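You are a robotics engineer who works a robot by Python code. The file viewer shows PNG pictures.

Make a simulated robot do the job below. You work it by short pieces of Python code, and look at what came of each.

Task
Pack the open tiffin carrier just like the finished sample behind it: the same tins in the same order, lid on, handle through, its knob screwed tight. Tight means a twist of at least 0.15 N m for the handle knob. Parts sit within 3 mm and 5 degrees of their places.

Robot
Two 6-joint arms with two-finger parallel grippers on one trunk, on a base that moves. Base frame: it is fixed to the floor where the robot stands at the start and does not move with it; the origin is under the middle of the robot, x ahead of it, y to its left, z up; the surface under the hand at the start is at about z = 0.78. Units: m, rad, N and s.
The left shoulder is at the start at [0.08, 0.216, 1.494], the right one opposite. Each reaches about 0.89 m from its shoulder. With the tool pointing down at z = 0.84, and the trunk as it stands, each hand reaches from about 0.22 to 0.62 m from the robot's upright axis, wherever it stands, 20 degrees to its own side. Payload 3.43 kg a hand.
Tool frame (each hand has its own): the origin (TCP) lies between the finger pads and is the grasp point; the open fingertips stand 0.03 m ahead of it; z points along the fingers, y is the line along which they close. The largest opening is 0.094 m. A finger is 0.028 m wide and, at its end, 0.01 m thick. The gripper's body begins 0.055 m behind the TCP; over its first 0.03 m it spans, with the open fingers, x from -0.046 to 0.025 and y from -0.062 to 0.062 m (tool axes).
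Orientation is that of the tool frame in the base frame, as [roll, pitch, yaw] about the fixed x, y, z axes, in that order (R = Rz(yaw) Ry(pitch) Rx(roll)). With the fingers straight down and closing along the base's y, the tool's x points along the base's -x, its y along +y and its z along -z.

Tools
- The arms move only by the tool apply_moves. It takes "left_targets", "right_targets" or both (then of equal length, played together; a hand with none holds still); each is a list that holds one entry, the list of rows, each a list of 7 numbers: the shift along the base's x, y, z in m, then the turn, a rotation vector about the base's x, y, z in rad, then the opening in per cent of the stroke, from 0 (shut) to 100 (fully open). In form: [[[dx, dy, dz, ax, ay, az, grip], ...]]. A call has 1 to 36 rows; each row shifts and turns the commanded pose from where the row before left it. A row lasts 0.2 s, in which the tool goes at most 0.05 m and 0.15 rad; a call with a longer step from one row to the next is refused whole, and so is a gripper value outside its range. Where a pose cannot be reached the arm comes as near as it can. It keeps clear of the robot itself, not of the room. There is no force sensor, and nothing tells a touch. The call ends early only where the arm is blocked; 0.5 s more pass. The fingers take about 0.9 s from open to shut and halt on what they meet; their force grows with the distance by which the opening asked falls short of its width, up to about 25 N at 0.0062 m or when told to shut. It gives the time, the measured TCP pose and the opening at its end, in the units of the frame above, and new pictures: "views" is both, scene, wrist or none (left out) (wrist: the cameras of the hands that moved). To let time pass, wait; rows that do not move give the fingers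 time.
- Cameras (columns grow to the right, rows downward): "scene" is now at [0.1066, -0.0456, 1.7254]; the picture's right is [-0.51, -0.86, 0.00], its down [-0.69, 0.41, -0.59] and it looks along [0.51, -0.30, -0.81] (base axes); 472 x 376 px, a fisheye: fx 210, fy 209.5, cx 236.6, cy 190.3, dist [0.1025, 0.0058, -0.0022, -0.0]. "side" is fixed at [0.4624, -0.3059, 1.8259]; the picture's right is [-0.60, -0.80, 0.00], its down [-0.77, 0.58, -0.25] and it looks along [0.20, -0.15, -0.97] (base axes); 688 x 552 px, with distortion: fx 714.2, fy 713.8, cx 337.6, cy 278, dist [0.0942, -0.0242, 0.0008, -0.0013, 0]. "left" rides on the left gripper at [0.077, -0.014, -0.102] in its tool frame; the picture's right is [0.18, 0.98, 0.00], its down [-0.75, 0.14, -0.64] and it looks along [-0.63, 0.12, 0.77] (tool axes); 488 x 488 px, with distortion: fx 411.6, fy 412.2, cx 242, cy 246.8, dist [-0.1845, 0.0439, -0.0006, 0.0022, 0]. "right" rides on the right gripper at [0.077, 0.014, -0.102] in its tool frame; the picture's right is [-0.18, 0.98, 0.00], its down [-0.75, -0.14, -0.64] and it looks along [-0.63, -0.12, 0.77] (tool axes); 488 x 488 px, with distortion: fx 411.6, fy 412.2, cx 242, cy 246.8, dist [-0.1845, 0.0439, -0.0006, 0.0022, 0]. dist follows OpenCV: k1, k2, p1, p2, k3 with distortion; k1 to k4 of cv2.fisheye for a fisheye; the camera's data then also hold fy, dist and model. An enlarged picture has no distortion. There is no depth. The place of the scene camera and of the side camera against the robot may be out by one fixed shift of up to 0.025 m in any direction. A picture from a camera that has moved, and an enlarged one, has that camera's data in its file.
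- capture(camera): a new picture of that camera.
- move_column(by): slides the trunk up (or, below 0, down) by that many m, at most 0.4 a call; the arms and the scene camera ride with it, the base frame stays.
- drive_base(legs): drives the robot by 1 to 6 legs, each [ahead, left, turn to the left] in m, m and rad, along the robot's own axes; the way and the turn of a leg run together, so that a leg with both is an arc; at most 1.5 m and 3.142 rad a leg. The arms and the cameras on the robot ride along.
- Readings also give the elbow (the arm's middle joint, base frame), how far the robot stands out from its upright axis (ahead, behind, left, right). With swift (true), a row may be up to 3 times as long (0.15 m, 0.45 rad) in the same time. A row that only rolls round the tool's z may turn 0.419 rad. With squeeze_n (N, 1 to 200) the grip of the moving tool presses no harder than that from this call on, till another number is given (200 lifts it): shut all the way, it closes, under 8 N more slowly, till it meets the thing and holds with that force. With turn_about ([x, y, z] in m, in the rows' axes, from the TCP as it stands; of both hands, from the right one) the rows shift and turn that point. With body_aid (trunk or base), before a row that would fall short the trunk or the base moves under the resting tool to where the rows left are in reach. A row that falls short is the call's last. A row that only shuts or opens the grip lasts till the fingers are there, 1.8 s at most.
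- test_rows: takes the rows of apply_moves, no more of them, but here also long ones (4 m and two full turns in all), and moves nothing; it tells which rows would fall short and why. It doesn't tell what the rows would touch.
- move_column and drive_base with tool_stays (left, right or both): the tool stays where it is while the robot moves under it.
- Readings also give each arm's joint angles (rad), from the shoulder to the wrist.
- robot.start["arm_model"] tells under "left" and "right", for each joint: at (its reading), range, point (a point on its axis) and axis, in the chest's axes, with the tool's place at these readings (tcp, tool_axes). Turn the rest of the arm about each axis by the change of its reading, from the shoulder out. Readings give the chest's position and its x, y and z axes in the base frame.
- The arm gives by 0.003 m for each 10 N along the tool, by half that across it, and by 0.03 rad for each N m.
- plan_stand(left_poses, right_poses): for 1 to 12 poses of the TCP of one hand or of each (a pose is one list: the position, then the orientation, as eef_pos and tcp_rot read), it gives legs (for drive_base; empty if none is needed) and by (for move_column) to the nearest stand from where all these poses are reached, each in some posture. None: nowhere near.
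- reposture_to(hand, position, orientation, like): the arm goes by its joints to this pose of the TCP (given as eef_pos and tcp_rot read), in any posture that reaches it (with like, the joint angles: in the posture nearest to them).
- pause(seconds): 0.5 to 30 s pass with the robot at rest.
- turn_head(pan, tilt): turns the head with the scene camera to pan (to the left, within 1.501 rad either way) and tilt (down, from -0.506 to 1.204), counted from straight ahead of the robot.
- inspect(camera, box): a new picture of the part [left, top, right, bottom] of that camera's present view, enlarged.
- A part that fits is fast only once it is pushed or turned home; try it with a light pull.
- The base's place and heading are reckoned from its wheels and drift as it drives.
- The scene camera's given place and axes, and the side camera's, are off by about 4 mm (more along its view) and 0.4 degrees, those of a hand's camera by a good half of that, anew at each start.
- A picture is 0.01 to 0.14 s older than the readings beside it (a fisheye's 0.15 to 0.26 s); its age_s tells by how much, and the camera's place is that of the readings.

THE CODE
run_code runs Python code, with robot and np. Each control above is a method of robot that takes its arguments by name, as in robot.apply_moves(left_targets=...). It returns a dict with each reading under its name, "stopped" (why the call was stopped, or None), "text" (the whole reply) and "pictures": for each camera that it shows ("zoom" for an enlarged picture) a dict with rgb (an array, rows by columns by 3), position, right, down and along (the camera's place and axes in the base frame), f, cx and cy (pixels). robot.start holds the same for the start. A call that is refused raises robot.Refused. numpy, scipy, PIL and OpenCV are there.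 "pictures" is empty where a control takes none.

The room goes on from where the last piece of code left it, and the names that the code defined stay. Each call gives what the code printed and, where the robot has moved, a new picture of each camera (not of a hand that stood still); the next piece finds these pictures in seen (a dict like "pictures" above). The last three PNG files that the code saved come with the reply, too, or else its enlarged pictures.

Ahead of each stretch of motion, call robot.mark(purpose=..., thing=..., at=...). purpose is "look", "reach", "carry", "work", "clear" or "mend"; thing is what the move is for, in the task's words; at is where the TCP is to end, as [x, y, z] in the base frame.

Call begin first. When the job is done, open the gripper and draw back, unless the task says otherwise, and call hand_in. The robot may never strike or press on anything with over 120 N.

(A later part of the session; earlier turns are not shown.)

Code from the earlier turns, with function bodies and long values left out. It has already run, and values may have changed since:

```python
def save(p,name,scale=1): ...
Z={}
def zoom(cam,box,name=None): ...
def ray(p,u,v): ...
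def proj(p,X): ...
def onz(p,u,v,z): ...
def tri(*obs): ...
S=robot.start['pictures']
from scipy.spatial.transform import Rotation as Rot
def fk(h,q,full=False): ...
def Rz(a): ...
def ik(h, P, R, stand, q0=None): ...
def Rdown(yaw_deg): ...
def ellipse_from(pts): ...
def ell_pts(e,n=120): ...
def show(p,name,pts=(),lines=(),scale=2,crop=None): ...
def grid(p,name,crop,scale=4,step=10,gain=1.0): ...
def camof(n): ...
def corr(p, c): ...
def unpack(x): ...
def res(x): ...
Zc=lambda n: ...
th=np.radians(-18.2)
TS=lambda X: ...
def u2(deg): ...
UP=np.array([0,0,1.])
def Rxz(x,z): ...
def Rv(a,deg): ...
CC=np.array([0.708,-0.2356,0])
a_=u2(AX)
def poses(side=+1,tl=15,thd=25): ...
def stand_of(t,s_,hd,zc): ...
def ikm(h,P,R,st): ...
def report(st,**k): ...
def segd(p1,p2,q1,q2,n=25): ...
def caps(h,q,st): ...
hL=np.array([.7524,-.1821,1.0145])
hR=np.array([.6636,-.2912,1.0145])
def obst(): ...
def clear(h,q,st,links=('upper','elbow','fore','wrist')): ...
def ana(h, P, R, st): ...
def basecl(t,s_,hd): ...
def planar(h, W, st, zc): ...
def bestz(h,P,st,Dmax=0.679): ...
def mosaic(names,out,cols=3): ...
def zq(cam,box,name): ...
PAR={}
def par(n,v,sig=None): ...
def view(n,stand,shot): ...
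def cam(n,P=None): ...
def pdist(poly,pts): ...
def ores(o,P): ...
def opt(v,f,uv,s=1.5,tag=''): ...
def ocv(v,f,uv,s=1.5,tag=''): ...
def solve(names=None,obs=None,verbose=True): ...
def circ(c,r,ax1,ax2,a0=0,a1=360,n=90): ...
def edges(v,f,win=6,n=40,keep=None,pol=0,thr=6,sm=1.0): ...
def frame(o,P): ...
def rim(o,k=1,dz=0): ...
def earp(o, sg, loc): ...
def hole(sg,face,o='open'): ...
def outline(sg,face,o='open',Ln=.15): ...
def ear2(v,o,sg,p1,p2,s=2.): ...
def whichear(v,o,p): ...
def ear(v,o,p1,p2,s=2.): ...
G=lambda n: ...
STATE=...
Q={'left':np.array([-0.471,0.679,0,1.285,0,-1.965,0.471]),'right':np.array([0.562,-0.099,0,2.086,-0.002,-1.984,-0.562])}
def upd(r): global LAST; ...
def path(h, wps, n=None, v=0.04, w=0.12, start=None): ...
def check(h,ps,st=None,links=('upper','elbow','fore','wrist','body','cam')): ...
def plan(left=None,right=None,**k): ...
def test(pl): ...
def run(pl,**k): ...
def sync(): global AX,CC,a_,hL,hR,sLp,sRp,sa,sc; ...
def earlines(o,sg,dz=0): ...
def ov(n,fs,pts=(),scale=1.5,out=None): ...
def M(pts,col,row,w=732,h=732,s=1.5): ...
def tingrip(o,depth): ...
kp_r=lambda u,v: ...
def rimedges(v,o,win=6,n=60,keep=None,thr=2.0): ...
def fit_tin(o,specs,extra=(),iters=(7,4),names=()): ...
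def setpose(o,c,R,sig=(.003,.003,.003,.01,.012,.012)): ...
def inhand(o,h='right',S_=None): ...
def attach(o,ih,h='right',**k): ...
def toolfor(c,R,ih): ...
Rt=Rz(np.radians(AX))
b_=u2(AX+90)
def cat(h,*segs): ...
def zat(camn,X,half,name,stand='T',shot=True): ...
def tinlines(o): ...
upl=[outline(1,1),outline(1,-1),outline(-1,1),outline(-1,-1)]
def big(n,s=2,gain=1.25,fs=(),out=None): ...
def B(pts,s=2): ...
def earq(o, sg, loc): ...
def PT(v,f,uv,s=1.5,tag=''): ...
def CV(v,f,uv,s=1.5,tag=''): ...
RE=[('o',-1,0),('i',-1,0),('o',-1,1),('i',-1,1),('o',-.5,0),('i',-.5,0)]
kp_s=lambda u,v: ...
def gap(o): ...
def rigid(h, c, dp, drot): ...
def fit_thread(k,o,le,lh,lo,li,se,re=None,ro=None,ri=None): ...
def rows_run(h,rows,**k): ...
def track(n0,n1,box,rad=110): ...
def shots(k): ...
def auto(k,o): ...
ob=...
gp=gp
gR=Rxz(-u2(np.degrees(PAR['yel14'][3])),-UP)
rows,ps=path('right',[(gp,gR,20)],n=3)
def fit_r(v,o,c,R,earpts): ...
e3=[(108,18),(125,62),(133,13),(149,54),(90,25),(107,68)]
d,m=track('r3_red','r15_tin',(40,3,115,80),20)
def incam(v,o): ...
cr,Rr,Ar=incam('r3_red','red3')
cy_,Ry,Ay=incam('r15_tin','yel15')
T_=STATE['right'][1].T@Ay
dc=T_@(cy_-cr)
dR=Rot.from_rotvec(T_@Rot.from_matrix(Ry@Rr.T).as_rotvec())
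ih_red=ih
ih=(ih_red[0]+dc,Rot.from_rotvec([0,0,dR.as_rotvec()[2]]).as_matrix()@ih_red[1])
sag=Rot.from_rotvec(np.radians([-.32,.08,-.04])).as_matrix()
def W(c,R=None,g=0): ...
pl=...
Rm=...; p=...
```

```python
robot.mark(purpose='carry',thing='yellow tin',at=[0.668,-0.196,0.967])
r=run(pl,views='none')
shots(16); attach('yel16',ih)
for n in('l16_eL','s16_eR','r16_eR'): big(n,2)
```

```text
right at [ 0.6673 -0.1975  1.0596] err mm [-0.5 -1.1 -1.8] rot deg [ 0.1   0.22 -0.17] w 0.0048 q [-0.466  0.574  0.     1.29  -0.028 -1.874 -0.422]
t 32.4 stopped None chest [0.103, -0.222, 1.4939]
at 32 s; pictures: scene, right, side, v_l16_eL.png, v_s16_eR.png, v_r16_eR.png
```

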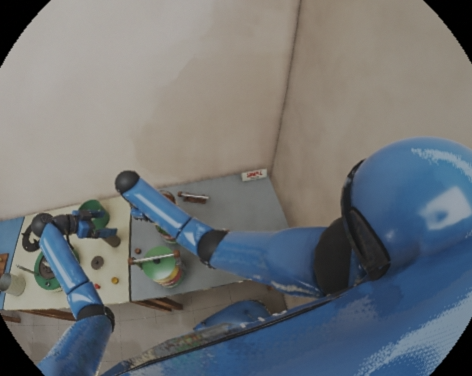

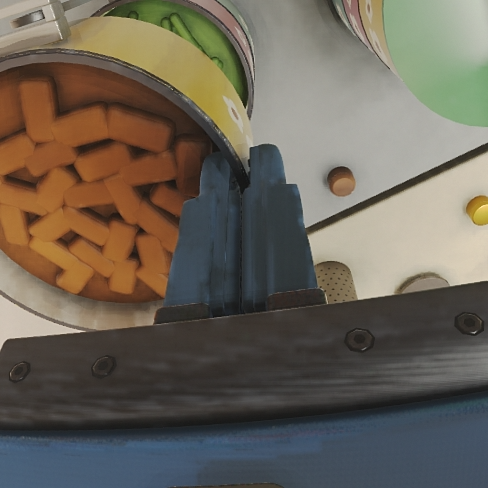

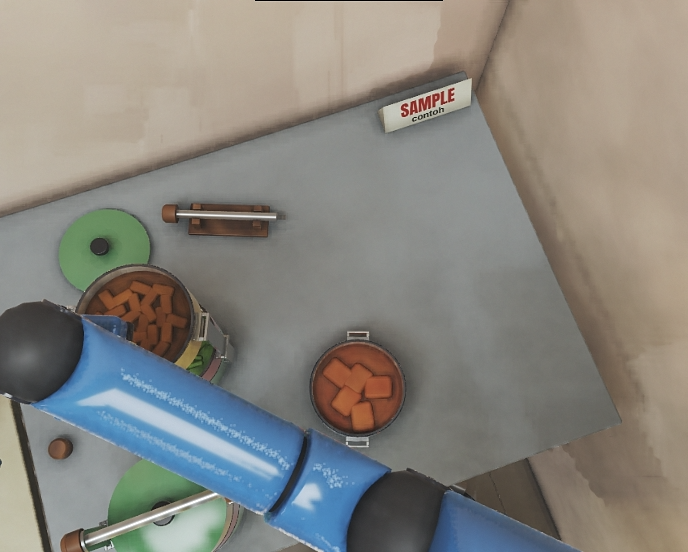

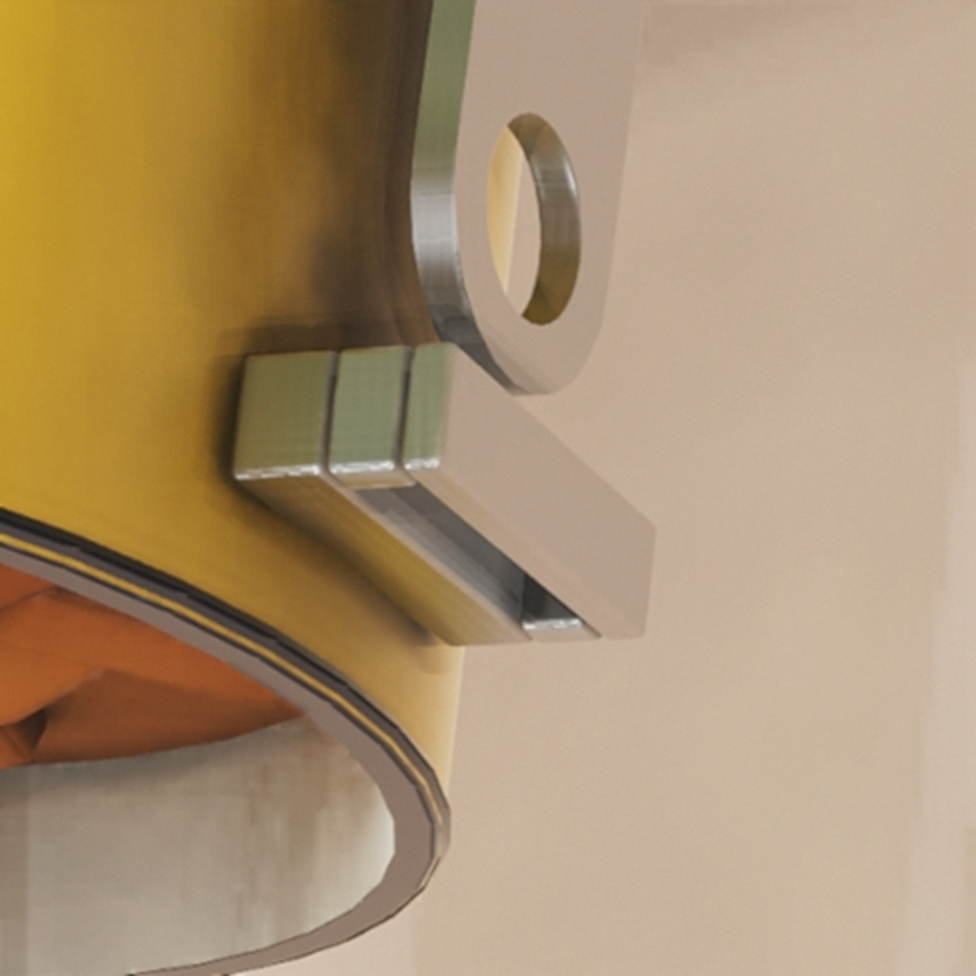

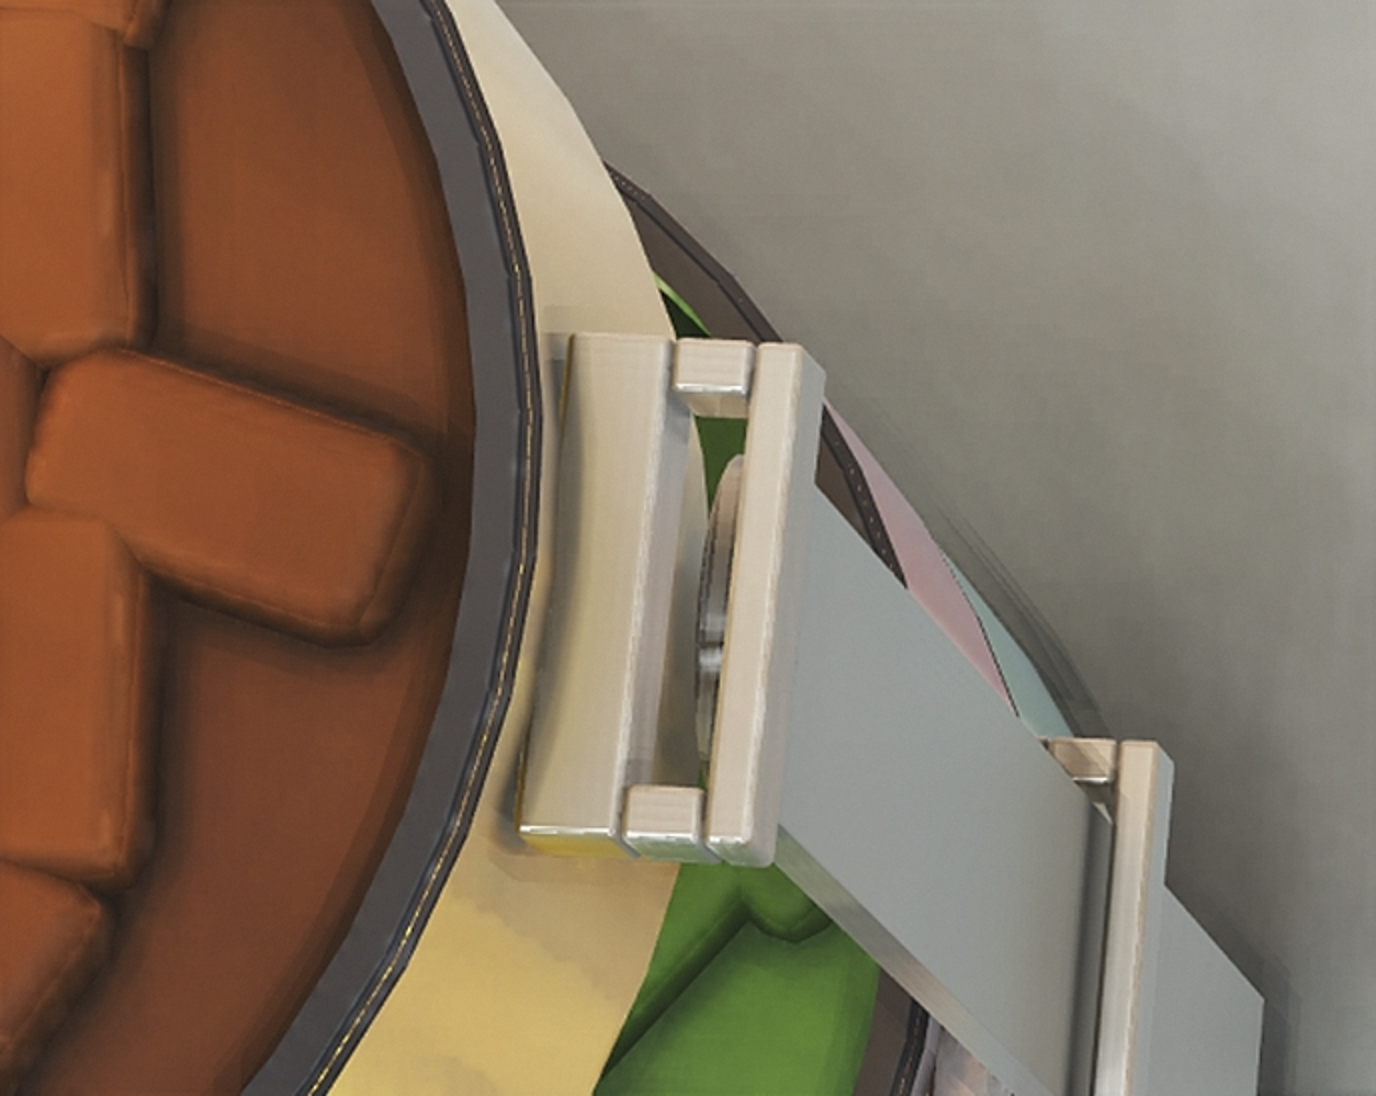

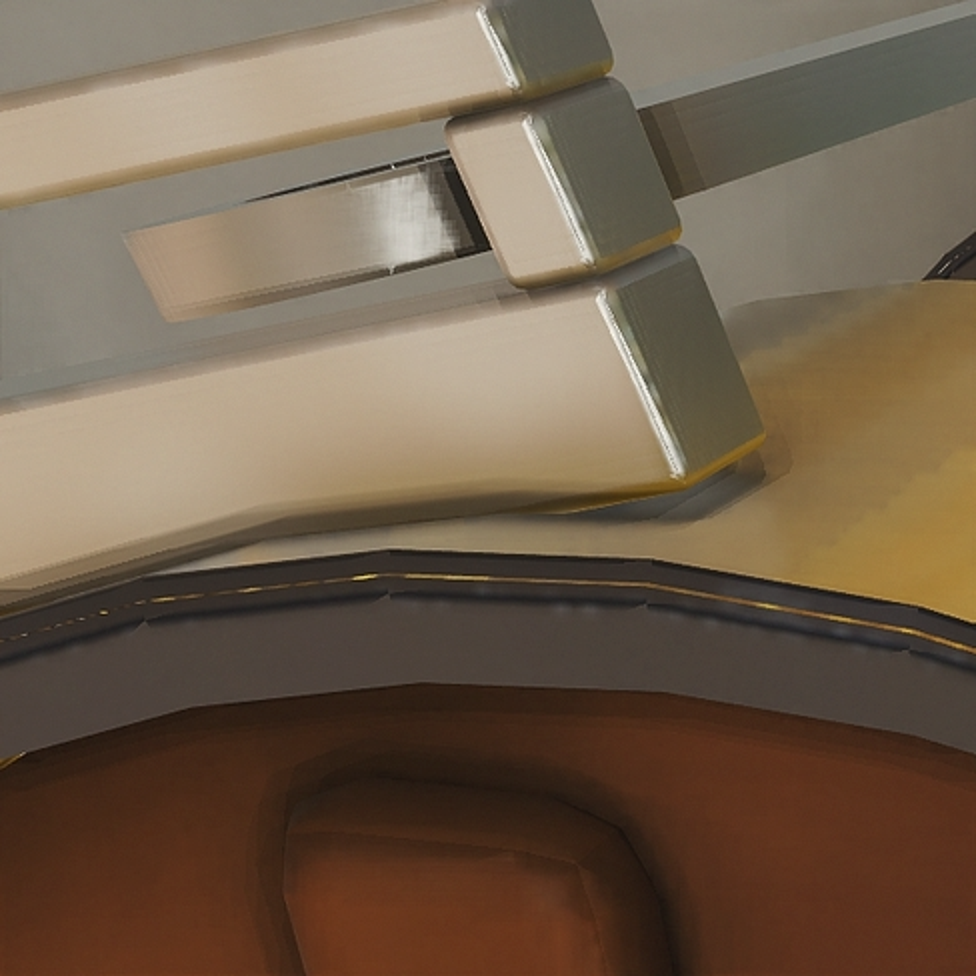

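```python
le=[(324,473),(401,470),(441,467),(339,350),(413,347),(455,342),(532,641),(602,638),(646,637),(657,525)]; lh=[(530,113),(581,223),(541,325),(487,212)]; lo=[(475,5),(455,192),(540,395),(600,322)]; li=[(432,5),(411,200)]
se=[(674,338),(754,341),(804,344),(620,837),(704,841),(754,844),(773,866),(826,372)]
attach('yel16',ih,sig=(.003,.003,.003,.02,.01,.01))
g=fit_thread(16,'yel16',le,lh,lo,li,se,[(519,102),(594,277),(613,74),(683,241),(443,121),(517,290)],[(122,235),(260,200),(660,103),(975,8)],[(168,323),(300,296),(700,193),(975,95)])
REF=dict(k=16,le=np.array(le,float),lh=np.array(lh,float),lo=np.array(lo,float),li=np.array(li,float),se=np.array(se,float))
```

```text
cost 12.2 n 84
  yel16 [ 0.7144 -0.2375  1.0427  0.8677 -0.0041  0.0041] +- [0.0001 0.0001 0.0003 0.0022 0.0046 0.0042]
  shot_l16 [-0.0006  0.0006  0.0012 -0.0011  0.0003  0.0018] +- [0.0006 0.0009 0.0007 0.002  0.0019 0.002 ]
  shot_r16 [-0.0026 -0.002  -0.0002  0.0021 -0.0007  0.0012] +- [0.001  0.0008 0.002  0.0037 0.0042 0.0039]
l16_eL:ear 1.1 | l16_eL:hole 0.2 | l16_eL:o 0.7 | l16_eL:i 0.5 | s16_eR:ear 0.7 | r16_eR:ear 1.2 | r16_eR:o 2.0 | r16_eR:i 2.4
[49.7141 -0.2347  0.236 ]
ear 1 off along a -0.30, along b -0.54, above top 3.62 mm
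ear -1 off along a -0.76, along b 1.93, above top 4.46 mm
at 32 s; pictures: none, as the robot has not moved
```

```python
ih=inhand('yel16'); c,_=frame('yel16',PAR)
p,Rm=rigid('right',c,a_*.0004-b_*.0007-UP*.0022,np.radians([0,0,1.0]))
r=run({'right':path('right',[(p,Rm,0)],n=2)},views='none')
shots(17)
def auto(k,o):
    k0=REF['k']; l0,l1,s0,s1='l%d_eL'%k0,'l%d_eL'%k,'s%d_eR'%k0,'s%d_eR'%k
    d1,m1=track(l0,l1,(112,190,230,250)); d2,m2=track(l0,l1,(250,290,335,330)); d3,m3=track(l0,l1,(198,40,300,125)); d4,m4=track(s0,s1,(300,160,400,198)); d5,m5=track(s0,s1,(270,388,380,424))
    print('track',np.round([d1,d2,d3,d4,d5],1).tolist(),np.round([m1,m2,m3,m4,m5],2))
    le=REF['le']+2*np.array([d1]*6+[d2]*4); se=REF['se']+2*np.array([d4,d4,d4,d5,d5,d5,d5,d4])
    attach(o,ih,sig=(.003,.003,.003,.01,.006,.006))
    return fit_thread(k,o,le,REF['lh']+2*d3,REF['lo']+2*d3,REF['li']+2*d3,se)
g=auto(17,'yel17'); big('r17_eR',1.3)
```

```text
right at [ 0.667  -0.1976  1.0588] err mm [-0.4  0.9  1.4] rot deg [ 0.    0.   -0.14] w 0.0048 q [-0.464  0.569  0.     1.292 -0.028 -1.869 -0.44 ]
t 33.0 stopped None chest [0.1031, -0.2221, 1.4939]
track [[-1.2999999523162842, -7.599999904632568], [1.2000000476837158, -7.0], [-0.6000000238418579, 0.10000000149011612], [0.10000000149011612, -14.100000381469727], [4.099999904632568, -14.399999618530273]] [0.94 0.98 0.95 0.84 0.93]
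cost 9.3 n 58
  yel17 [ 0.7151 -0.2381  1.042   0.8801 -0.008   0.0056] +- [0.0001 0.0001 0.0003 0.0022 0.0045 0.0039]
  shot_l17 [-0.0006  0.0006  0.0013 -0.001   0.      0.0021] +- [0.0006 0.0009 0.0007 0.002  0.0019 0.0021]
l17_eL:ear 1.1 | l17_eL:hole 0.2 | l17_eL:o 0.7 | l17_eL:i 0.4 | s17_eR:ear 0.8
[50.4287 -0.4557  0.3191]
ear 1 off along a -0.38, along b -0.53, above top 2.68 mm
ear -1 off along a -0.86, along b 0.13, above top 4.08 mm
at 33 s; pictures: scene, side, v_r17_eR.png
```

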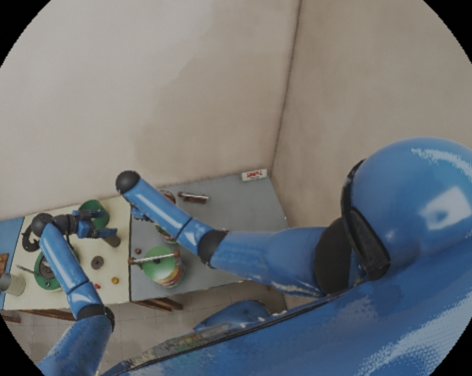

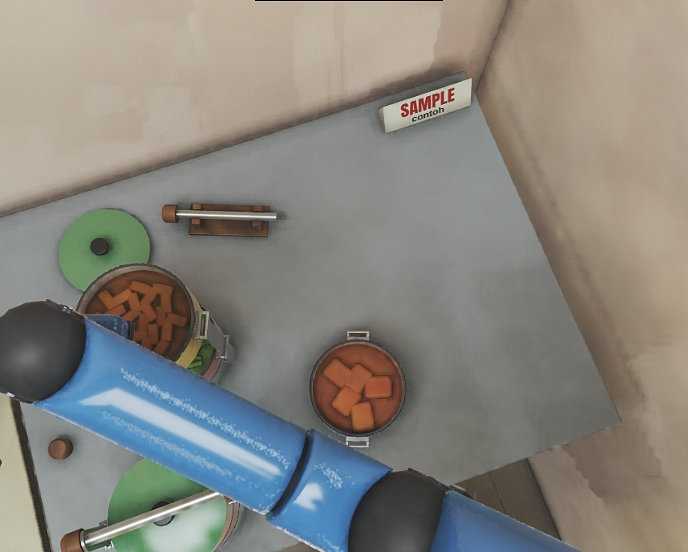

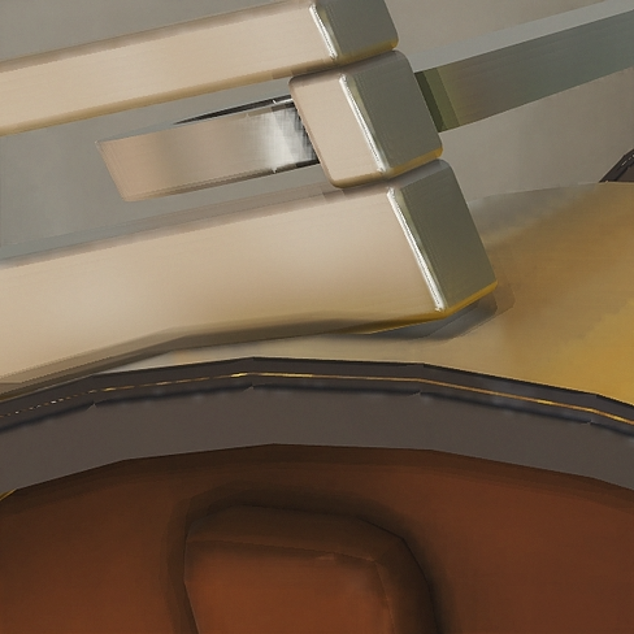

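```python
ih=inhand('yel17')
d=a_*.0003
r=rows_run('right',[[d[0],d[1],-.002,0,0,0,0]]+[[0,0,-.002,0,0,0,0]]*3,views='none')
shots(18); g=auto(18,'yel18'); big('r18_eR',1.3); big('l18_eL',1.3)
```

```text
right [ 0.6663 -0.1961  1.0501] rpy [-3.121, -0.017, -2.241] w 0.0048 q [-0.464  0.564  0.     1.278 -0.028 -1.848 -0.44 ] t 34.5 stopped None
track [[7.5, -69.5], [9.5, -65.0999984741211], [-1.2000000476837158, 0.4000000059604645], [13.699999809265137, -2.4000000953674316], [17.899999618530273, -4.800000190734863]] [0.91 0.98 0.7  0.86 0.95]
cost 8.9 n 58
  yel18 [ 0.7153 -0.2385  1.0338  0.8789 -0.0064  0.0055] +- [0.0001 0.0001 0.0003 0.0022 0.0043 0.004 ]
  shot_l18 [-0.0004  0.0004  0.001  -0.0012 -0.0006  0.0014] +- [0.0006 0.0009 0.0007 0.002  0.0019 0.0018]
l18_eL:ear 1.0 | l18_eL:hole 0.2 | l18_eL:o 0.8 | l18_eL:i 0.4 | s18_eR:ear 0.9
[50.3583 -0.3646  0.3175]
ear 1 off along a -0.51, along b -1.01, above top -5.49 mm
ear -1 off along a -0.99, along b -0.17, above top -4.27 mm
at 34 s; pictures: scene, right, side, v_r18_eR.png, v_l18_eL.png
```

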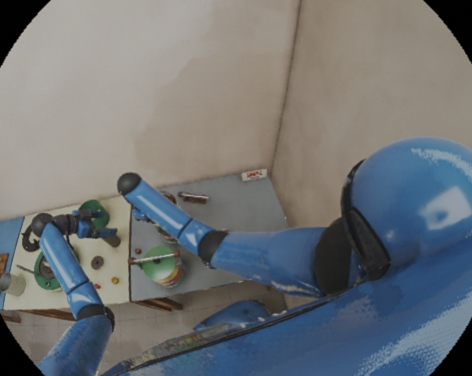

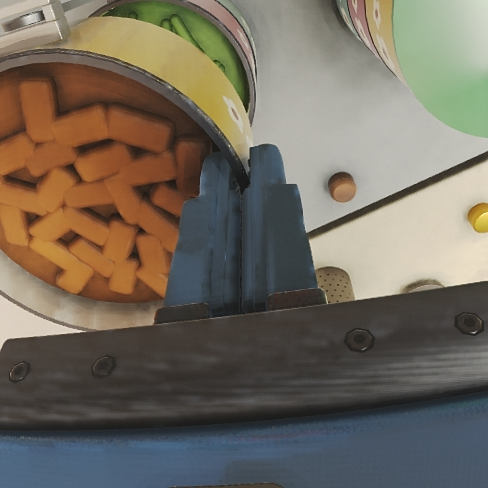

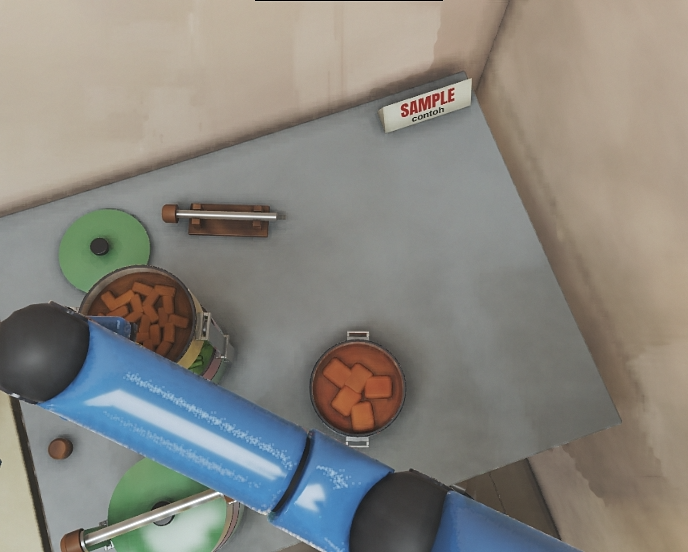

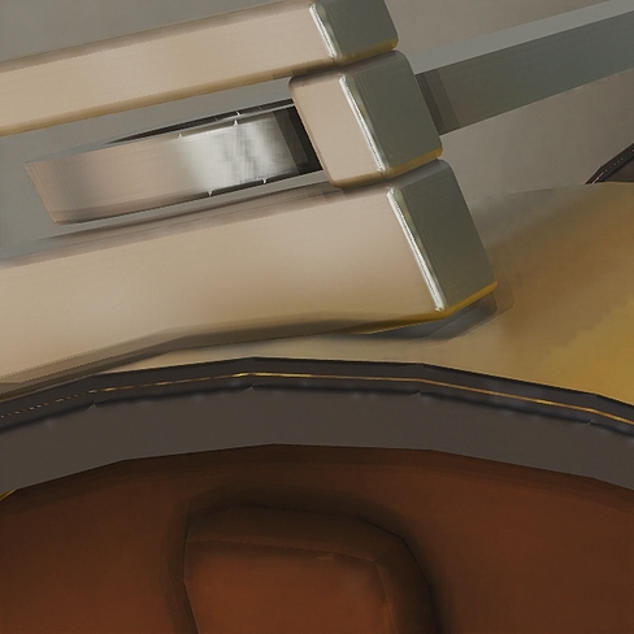

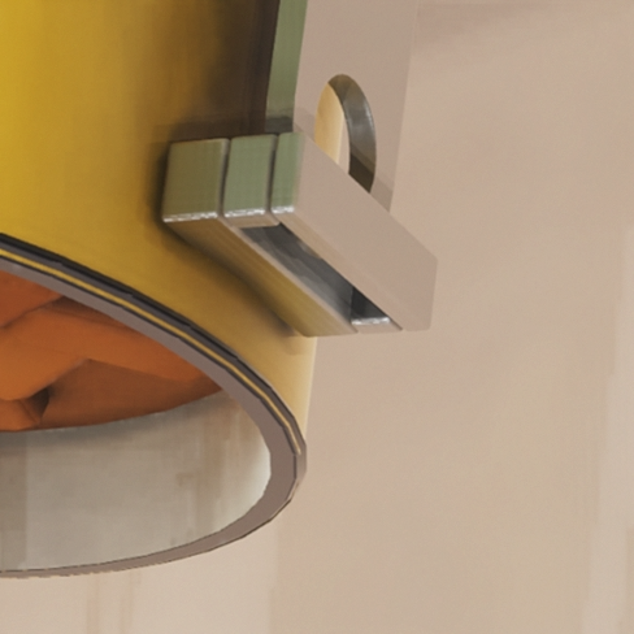

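```python
ih=inhand('yel18'); p,Rm=STATE['right']; off=a_*.0009+b_*.0004
pl={'right':cat('right',([(p+off*.7-UP*.010,Rm,0),(p+off-UP*.074,Rm,0)],dict(n=7)),([(p+off-UP*.084,Rm,0)],dict(n=3)))}
r=run(pl,views='none')
attach('yel19',ih); print(PAR['yel19'])
zq('right',[0,0,330,330],'r19_tin'); view('r19_tin','T','r19'); big('r19_tin',1.5)
zat('left',CC+UP*.93,110,'l19_t'); big('l19_t',1.8,fs=earlines('yel19',1))
```

```text
right at [ 0.6654 -0.1968  0.9702] err mm [-1.2 -1.6  4.1] rot deg [ 0.06 -0.2   0.06] w 0.0049 q [-0.466  0.553  0.     1.037 -0.026 -1.592 -0.431]
t 36.7 stopped None chest [0.1018, -0.221, 1.4937]
[ 0.7145 -0.2391  0.954   0.8799 -0.0053  0.0021]
at 37 s; pictures: scene, right, side, v_r19_tin.png, v_l19_t.png
```

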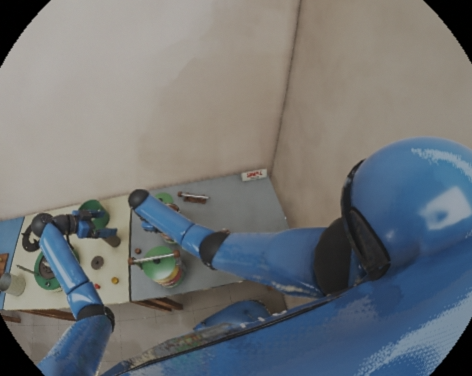

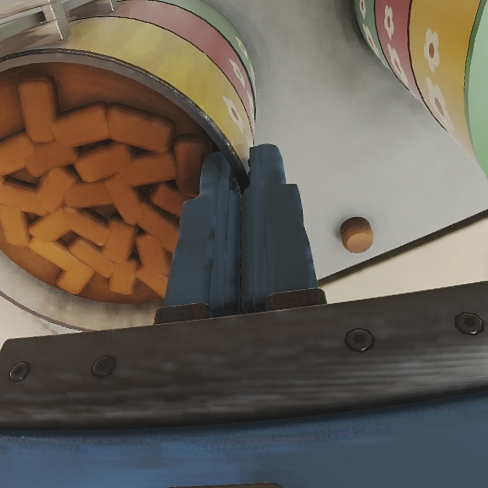

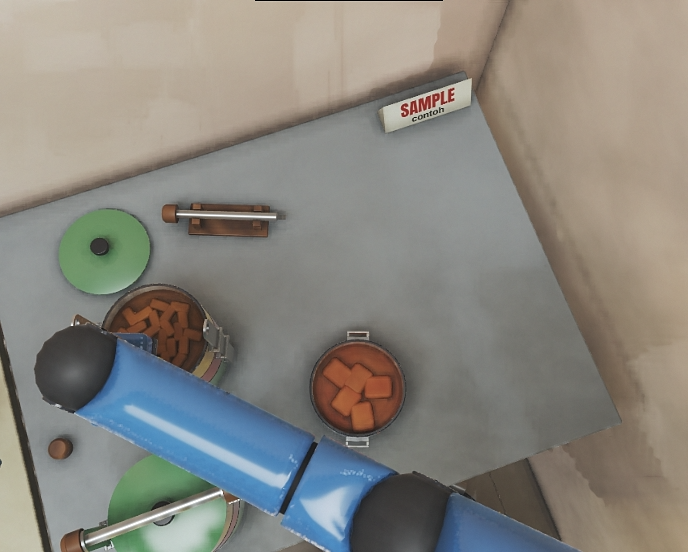

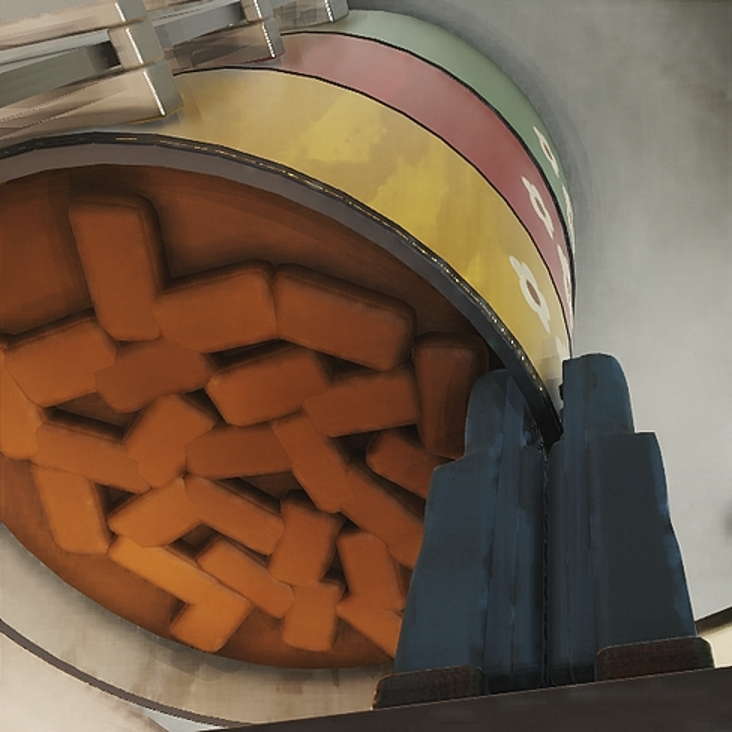

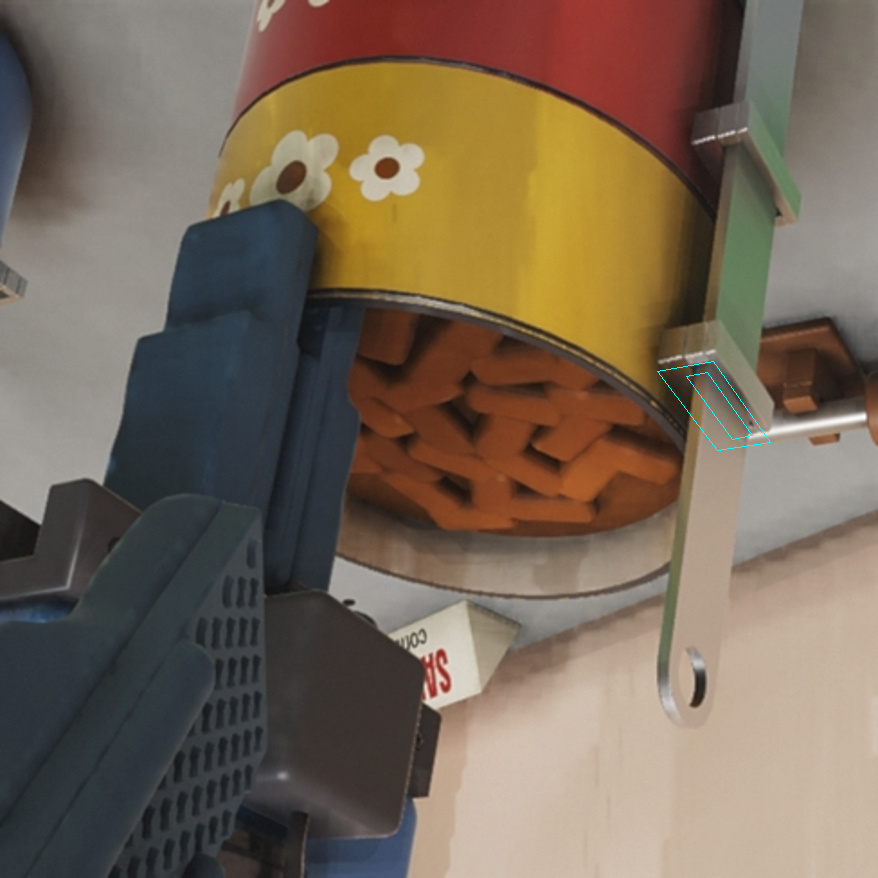

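```python
sv=dict(S['side']); Z['s_full']=sv; view('s_full','0',None); sc_=cam('s_full')
hb=cam('h_base'); hb=dict(hb); hb['position']=hb['position']+[.102,-.222,0]
print('dimple',tri((sc_,427,536),(hb,236,217)),'corner',tri((sc_,460,488),(hb,270,175)))
for z in(0.15,0.25): print('base',[onz(cam('h_base'),u,v,z)[:2] for u,v in [(285,178),(235,177),(190,193),(150,215),(100,252),(60,292),(310,225)]])
for u,v in [(290,314),(316,308)]: X=onz(cam('h_legs'),u,v,0); print('leg',X,TS(X))
for n,(u,v) in dict(FR=(622,423),BR=(472,88),F1=(278,551),B1=(0,217)).items(): X=onz(sc_,u,v,0.78); print(n,X,TS(X))
# handle head and lid geometry
hd=tri((cam('s_head'),249,232),(cam('l2_handle'),(1292-732)/1.5,(1110-732)/1.5),(cam('h14_c'),652/2,88/2)); print('head inner face',hd)
tp=PAR['tip']; ax=(hd[0]-tp); print(np.linalg.norm(ax),np.degrees(np.arctan2(ax[1],ax[0])),ax)
l1=cam('l1_knob'); 
pl1=dict(seen['left']); 
print('cup',tri((corr(S['left'],np.zeros(6)),294,278),(cam('h14_c'),0,0))[0]*0)
zq('scene',[20,190,150,310],'h19_left'); view('h19_left','T','h19'); big('h19_left',2)
```

```text
dimple (array([ 0.2577, -0.3838,  0.3532]), [0.0018, 0.0018]) corner (array([ 0.2825, -0.4871,  0.3091]), [0.0055, 0.0055])
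base [array([ 0.1691, -0.3063]), array([ 0.2254, -0.216 ]), array([ 0.2492, -0.1188]), array([ 0.2576, -0.028 ]), array([0.2533, 0.0881]), array([0.2348, 0.183 ]), array([ 0.0733, -0.3014])]
base [array([ 0.1649, -0.2907]), array([ 0.2176, -0.2061]), array([ 0.2398, -0.1152]), array([ 0.2477, -0.0302]), array([0.2437, 0.0784]), array([0.2264, 0.1672]), array([ 0.0753, -0.2861])]
leg [0.524  0.0404 0.    ] [0.4852 0.202 ]
leg [0.5122 0.0055 0.    ] [0.4848 0.1652]
FR [ 0.2716 -0.6741  0.78  ] [ 0.4686 -0.5556]
BR [ 0.796  -0.8408  0.78  ] [ 1.0188 -0.5501]
F1 [ 0.4227 -0.194   0.78  ] [ 0.4622 -0.0523]
B1 [ 1.0528 -0.1393  0.78  ] [1.0436 0.1965]
head inner face (array([ 0.888 , -0.3492,  0.8095]), [0.0012, 0.0018, 0.0006])
0.15825170816104078 52.00827760431101 [0.0974 0.1247 0.0023]
cup [-0. -0.  0.]
at 37 s; pictures: v_h19_left.png
```

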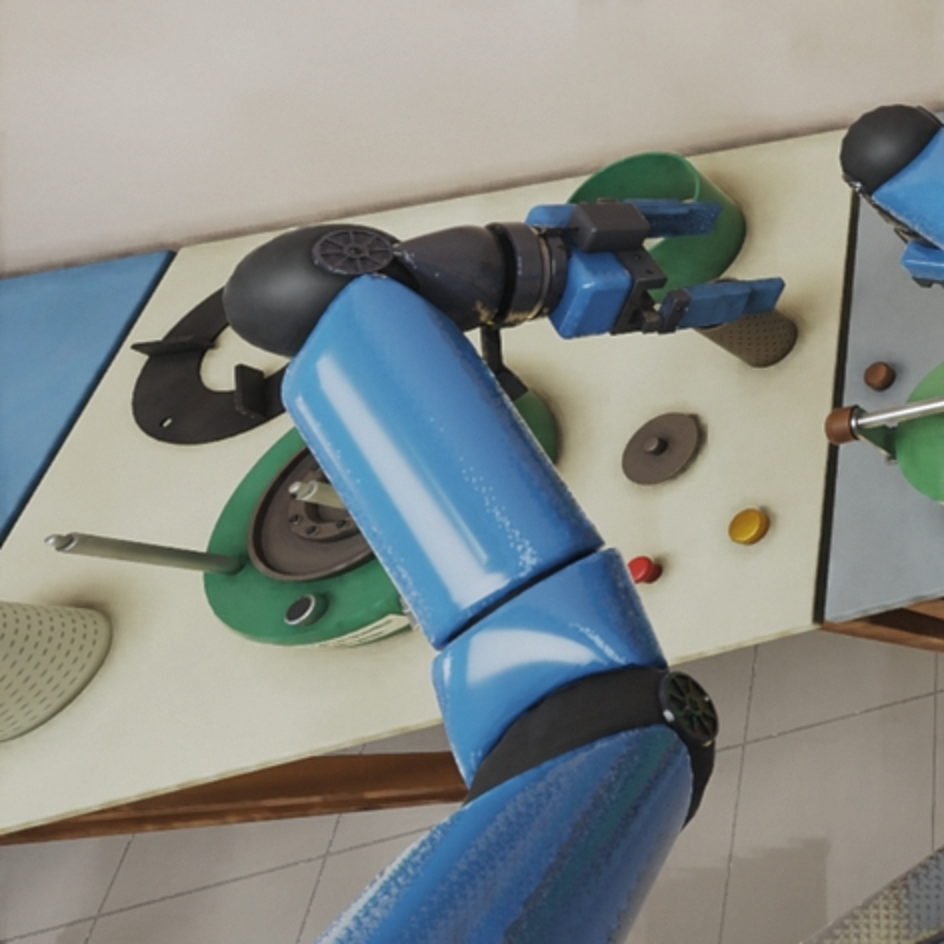

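```python
outl=np.array([(0.258,0),(0.253,.1),(0.228,.21),(0.205,.27),(0.17,.307),(0.075,.305)]); outl=np.r_[outl[::-1],outl[1:]*[1,-1]]
outl=np.concatenate([outl[i]+np.linspace(0,1,6)[:,None]*(outl[i+1]-outl[i]) for i in range(len(outl)-1)])
def basecl(t,s_,hd):
    a=np.radians(hd)-th; o=outl@np.array([[np.cos(a),np.sin(a)],[-np.sin(a),np.cos(a)]])+[t,s_]; d=9
    for (t0,t1,s0,s1) in[(.485,.53,.165,.30),(.485,.53,-.535,-.49)]:
        d=min(d,np.min(np.hypot(np.maximum(np.maximum(t0-o[:,0],o[:,0]-t1),0),np.maximum(np.maximum(s0-o[:,1],o[:,1]-s1),0))))
    return d
LIDP=np.array([.9133,-.233,.828]); HEADP=np.array([.897,-.338,.830]); KNP=np.array([.709,-.036,.814])
rows=[]
for hd in(0,5,10,15,20):
  for s_ in np.arange(-.13,.02,.01):
    t=0.275
    while basecl(t,s_,hd)<0.035 or basecl(t-.02,s_,hd)<0.035: t-=0.005
    st=stand_of(t,s_,hd,0); o=[]
    for P in(LIDP,HEADP,KNP):
        b=bestz('right',P,st,Dmax=.678); o.append((0,-1) if b is None else (b[0],b[1]))
    st4=st[:3]+[1.505]; ls=planar('right',CC+[0,0,1.02+.205],st4,1.505); i1=planar('right',hL+a_*.018+[0,0,.225],st4,1.505); lh=planar('left',hL+a_*.018+[0,0,.225],st4,1.505)
    rows.append((round(min(x[1] for x in o),3),hd,round(s_,2),round(t,3),round(basecl(t,s_,hd),3),np.round(o,3).tolist(),round(ls[5],2),round(i1[5],2),None if lh is None else np.round(lh[[0,3,5]],2).tolist()))
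rows.sort(reverse=True)
for r_ in rows[:16]: print([float(x) if np.isscalar(x) else x for x in r_])
```

```text
[0.054, 20.0, -0.12, 0.275, 0.088, [[1.416, 0.054], [1.463, 0.078], [1.5, 0.055]], -1.94, -1.9, [-0.7, 0.93, -1.63]]
[0.053, 20.0, -0.11, 0.275, 0.081, [[1.424, 0.057], [1.467, 0.078], [1.505, 0.053]], -1.94, -1.91, [-0.71, 0.92, -1.63]]
[0.053, 15.0, -0.09, 0.275, 0.062, [[1.413, 0.053], [1.456, 0.074], [1.505, 0.053]], -1.94, -1.9, [-0.67, 1.05, -1.69]]
[0.051, 20.0, -0.13, 0.275, 0.094, [[1.408, 0.051], [1.458, 0.078], [1.491, 0.054]], -1.93, -1.89, [-0.68, 0.93, -1.63]]
[0.05, 15.0, -0.1, 0.275, 0.068, [[1.405, 0.05], [1.451, 0.074], [1.498, 0.053]], -1.93, -1.89, [-0.65, 1.05, -1.69]]
[0.048, 20.0, -0.1, 0.275, 0.075, [[1.431, 0.059], [1.472, 0.079], [1.505, 0.048]], -1.94, -1.92, [-0.73, 0.92, -1.63]]
[0.048, 15.0, -0.08, 0.275, 0.057, [[1.42, 0.056], [1.46, 0.074], [1.505, 0.048]], -1.94, -1.91, [-0.69, 1.04, -1.68]]
[0.048, 10.0, -0.07, 0.275, 0.044, [[1.4, 0.048], [1.443, 0.068], [1.504, 0.052]], -1.93, -1.9, [-0.63, 1.15, -1.73]]
[0.047, 10.0, -0.06, 0.275, 0.038, [[1.407, 0.051], [1.447, 0.068], [1.505, 0.047]], -1.94, -1.9, [-0.65, 1.15, -1.73]]
[0.046, 15.0, -0.11, 0.275, 0.075, [[1.397, 0.046], [1.447, 0.073], [1.489, 0.052]], -1.93, -1.89, [-0.64, 1.06, -1.69]]
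[0.044, 20.0, -0.09, 0.275, 0.069, [[1.438, 0.059], [1.476, 0.079], [1.505, 0.044]], -1.95, -1.92, [-0.75, 0.92, -1.63]]
[0.044, 10.0, -0.08, 0.275, 0.051, [[1.392, 0.044], [1.438, 0.068], [1.496, 0.051]], -1.93, -1.89, [-0.61, 1.16, -1.73]]
[0.043, 15.0, -0.07, 0.275, 0.05, [[1.427, 0.056], [1.464, 0.074], [1.505, 0.043]], -1.94, -1.92, [-0.71, 1.03, -1.68]]
[0.043, 15.0, -0.12, 0.275, 0.082, [[1.388, 0.043], [1.441, 0.073], [1.479, 0.051]], -1.93, -1.88, [-0.62, 1.06, -1.69]]
[0.043, 10.0, -0.05, 0.27, 0.038, [[1.408, 0.051], [1.445, 0.066], [1.505, 0.043]], -1.94, -1.91, [-0.67, 1.11, -1.71]]
[0.041, 20.0, -0.08, 0.275, 0.062, [[1.445, 0.058], [1.479, 0.079], [1.505, 0.041]], -1.95, -1.93, [-0.76, 0.91, -1.62]]
at 37 s; pictures: none, as the robot has not moved
```

```python
def probe(h,p,Rm,dirv,n=20,step=.01,via=None):
    p0,R0=STATE[h]; rows=[]
    for q in ([via] if via is not None else []):
        rows.append([float(x) for x in np.r_[np.array(q)-p0,0,0,0,100]]); p0=np.array(q)
    rows.append([float(x) for x in np.r_[np.array(p)-p0,Rot.from_matrix(Rm@R0.T).as_rotvec(),0]])
    rows+=[[float(x) for x in np.r_[np.array(dirv)*step,0,0,0,0]]]*n
    return robot.test_rows(**{h+'_targets':[rows]})['text']
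c0=np.array([.102,-.222,0])
for az in(0,30,50):
  for z,tl in((.85,25),(.82,10)):
    u=u2(az); zt=-UP*np.cos(np.radians(tl))-u*np.sin(np.radians(tl))
    print(az,z,probe('left',c0+u*.26+UP*z,Rxz(u2(az+90),zt),-u,via=[.5,.1,1.0])[:260])
```

```text
0 0.85 left hand would fall short: row 13, 14, 15, 16, 17, 18, 19, 20, 21, 22 (row 13: the arm would meet the robot's body; short by 0.01 m and 0.0 rad; no clear posture reaches the last pose from here; it does with the base -0.1 m ahead and 0.0 to the left; with bod
0 0.82 left hand would fall short: row 13, 14, 15, 16, 17, 18, 19, 20, 21, 22 (row 13: the arm would meet the robot's body; short by 0.01 m and 0.0 rad; no clear posture reaches the last pose from here; it does with the base -0.1 m ahead and 0.0 to the left; with bod
30 0.85 left hand would fall short: row 11, 12, 13, 14, 15, 16, 17, 18, 19, 20, 21, 22 (row 11: the arm would meet the robot's body; short by 0.013 m and 0.0 rad; no clear posture reaches the last pose from here; it does with the base -0.141 m ahead and 0.141 to the l
30 0.82 left hand would fall short: row 11, 12, 13, 14, 15, 16, 17, 18, 19, 20, 21, 22 (row 11: the arm would meet the robot's body; short by 0.009 m and 0.0 rad; no clear posture reaches the last pose from here; it does with the base -0.2 m ahead and 0.0 to the left;
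50 0.85 left hand would fall short: row 2, 3, 4, 5, 6, 7, 8, 9, 10, 11, 12, 13, 14, 15, 16, 17, 18, 19, 20, 21, 22 (row 2: the arm would meet the robot's body; short by 0.157 m and 0.471 rad; no clear posture reaches the last pose from here; it does with the base -0.1
50 0.82 left hand would fall short: row 2, 3, 4, 5, 6, 7, 8, 9, 10, 11, 12, 13, 14, 15, 16, 17, 18, 19, 20, 21, 22 (row 2: the arm would meet the robot's body; short by 0.202 m and 0.541 rad; no clear posture reaches the last pose from here; it does with the base -0.2
at 37 s; pictures: scene, side
```

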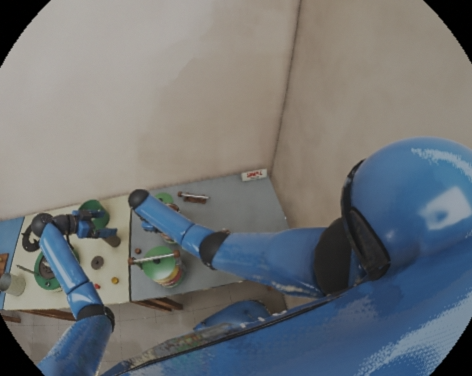

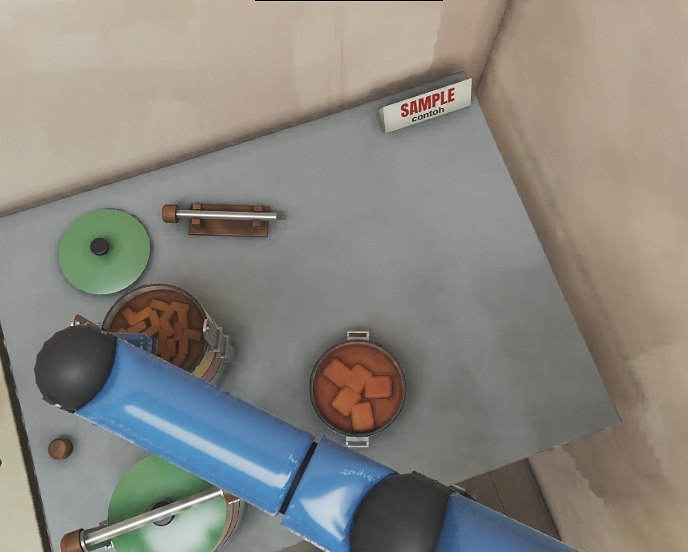

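```python
SL=[.225,-.1635,np.radians(15),1.494]; print('base clearance',basecl(*TS(SL),15))
ALL=('upper','elbow','fore','wrist','body','cam')
Rpsi=lambda d:Rxz(u2(d),-UP)
q,e,m=ik('left',*STATE['left'],SL,Q['left']); print('left stays',q,e,m,clear('left',q,SL,ALL),clear('left',q,SL[:3]+[1.39],ALL))
for n,P,R_,zc in[('lid',LIDP,Rpsi(231),1.40),('lid',LIDP,Rpsi(231),1.39),('lidset',CC+UP*1.02,Rpsi(231),1.50),('head',HEADP,Rpsi(232),1.43),('head',HEADP,Rpsi(232),1.41),('ins0',hL+a_*.19+UP*.021,Rpsi(231),1.5),('ins1',hL+a_*.017+UP*.021,Rpsi(231),1.5),('knob',KNP,Rpsi(0),1.5),('knob',KNP,Rpsi(0),1.49),('screw',hR-a_*.04,Rxz(UP,a_),1.5)]:
    st=SL[:3]+[zc]; q,e,m=ikm('right',P,R_,st); print(n,zc,np.round(q,2),round(e,4),round(m,2),clear('right',q,st,('upper','elbow','fore')),clear('right',q,st,('wrist','body','cam')))
pre=Rz(-SL[2])@(LIDP-[SL[0],SL[1],0])+[.102,-.222,0]; pre[2]=.965; print(pre)
p,Rm=STATE['right']
pl={'right':path('right',[(p+UP*.05,Rpsi(231),24),(p+[.002,-.012,.097],Rpsi(231),28),([.70,-.29,1.072],Rpsi(227),40),([.74,-.40,1.03],Rpsi(220),50),(pre,Rpsi(216),55)],v=.042,w=.13)}
check('right',pl['right'][1]); print(np.array([q for q,_ in pl['right'][1]]))
```

```text
base clearance 0.06771838358687952
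left stays [-0.1812  0.2379  0.      1.7958  0.6768 -1.7889 -1.1018] 7.631020285064957e-13 0.2182392610517323 (np.float64(0.13869324624217394), 'body-sh') (np.float64(0.07046512954007177), 'body-sh')
lid 1.4 [ 0.05  0.75  0.    0.52  0.   -1.27 -0.68] 0.0 0.48 (np.float64(0.04326439797193243), 'fore-uR') (np.float64(0.08279118650206761), 'body-uL')
lid 1.39 [ 0.05  0.72  0.    0.61  0.   -1.33 -0.68] 0.0 0.58 (np.float64(0.028725305583681072), 'fore-uR') (np.float64(0.08279118728926672), 'body-uL')
lidset 1.5 [-0.05  0.08  0.    1.87  0.   -1.95 -0.58] 0.0 0.06 (np.float64(0.09656791616058787), 'fore-sh') (np.float64(0.05616741622327852), 'body-uL')
head 1.43 [ 0.24  0.64  0.    0.64  0.   -1.28 -0.88] 0.0 0.61 (np.float64(0.049487188297001106), 'fore-uR') (np.float64(0.11998968954184165), 'body-uL')
head 1.41 [ 0.24  0.6   0.    0.78  0.   -1.38 -0.88] 0.0 0.63 (np.float64(0.03190632518196172), 'fore-uR') (np.float64(0.11998967585966049), 'body-uL')
ins0 1.5 [-0.28  0.85  0.    0.68  0.   -1.53 -0.35] 0.0 0.48 (np.float64(0.19034558292546636), 'fore-uL') (np.float64(0.1289468226485853), 'cam-uL')
ins1 1.5 [-0.15  0.3   0.    1.62  0.   -1.92 -0.47] 0.0 0.09 (np.float64(0.08840774919571211), 'fore-sh') (np.float64(0.05084015680234494), 'body-uL')
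knob 1.5 [-0.47  0.51  0.    0.56  0.   -1.08 -2.41] 0.0 0.53 (np.float64(0.04757103781458076), 'fore-sh') (np.float64(0.0639443837354088), 'body-sb')
knob 1.49 [-0.47  0.47  0.    0.67  0.   -1.14 -2.41] 0.0 0.59 (np.float64(0.040378413252485236), 'fore-sh') (np.float64(0.0639443749836759), 'body-sb')
screw 1.5 [ 0.96 -0.34  0.    1.59  1.57 -1.59  1.25] 0.0 0.42 (np.float64(0.15012989609992472), 'fore-sh') (np.float64(0.06900025612472852), 'body-uR')
[ 0.7489 -0.4673  0.965 ]
right 11 rows; ik err 0.0000 margin 0.10 clear 0.038 body-uL q end [ 0.05  0.67  0.    0.81  0.   -1.48 -0.68]
[[ 0.6654 -0.1968  0.9894]
 [ 0.6654 -0.197   1.0252]
 [ 0.6673 -0.2082  1.0669]
 [ 0.6792 -0.24    1.0707]
 [ 0.6982 -0.2853  1.072 ]
 [ 0.7138 -0.324   1.0666]
 [ 0.729  -0.3621  1.051 ]
 [ 0.7396 -0.3977  1.0314]
 [ 0.7452 -0.4297  1.0074]
 [ 0.7484 -0.4548  0.9807]
 [ 0.7489 -0.4673  0.965 ]]
at 37 s; pictures: none, as the robot has not moved
```

```python
robot.mark(purpose='clear',thing='yellow tin',at=[0.666,-0.2,1.07])
r=rows_run('right',[[0,0,0,0,0,0,22]],views='none')
p,Rm=STATE['right']
pl={'right':path('right',[(p+UP*.05,Rpsi(231),24),(p+[.002,-.008,.102],Rpsi(231),28),([.70,-.29,1.074],Rpsi(227),40),([.74,-.40,1.03],Rpsi(220),50),(pre,Rpsi(216),55)],v=.04,w=.13)}
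robot.mark(purpose='reach',thing='lid',at=[float(x) for x in LIDP])
r=run(pl,views='none')
zat('scene',CC+UP*.90,28,'h20_c'); big('h20_c',2); zq('side',[60,270,250,410],'s20_open'); view('s20_open','0',None)
par('yelS',[*PAR['open'][:2],.951,PAR['open'][2],0,0],[.0007,.0007,.005,.01,.01,.01]); big('s20_open',1.3,fs=tinlines('yelS')+upl)
```

```text
right [ 0.665  -0.1967  0.9674] rpy [-3.117, -0.02, -2.243] w 0.0208 q [-0.466  0.557  0.     1.028 -0.03  -1.593 -0.431] t 37.5 stopped None
right at [ 0.7488 -0.469   0.9657] err mm [-0.1 -1.7  0.7] rot deg [ 0.36 -0.24  0.02] w 0.051 q [ 0.063  0.667  0.     0.829  0.005 -1.492 -0.689]
t 40.4 stopped None chest [0.1022, -0.2211, 1.4936]
at 40 s; pictures: scene, right, side, v_h20_c.png, v_s20_open.png
```

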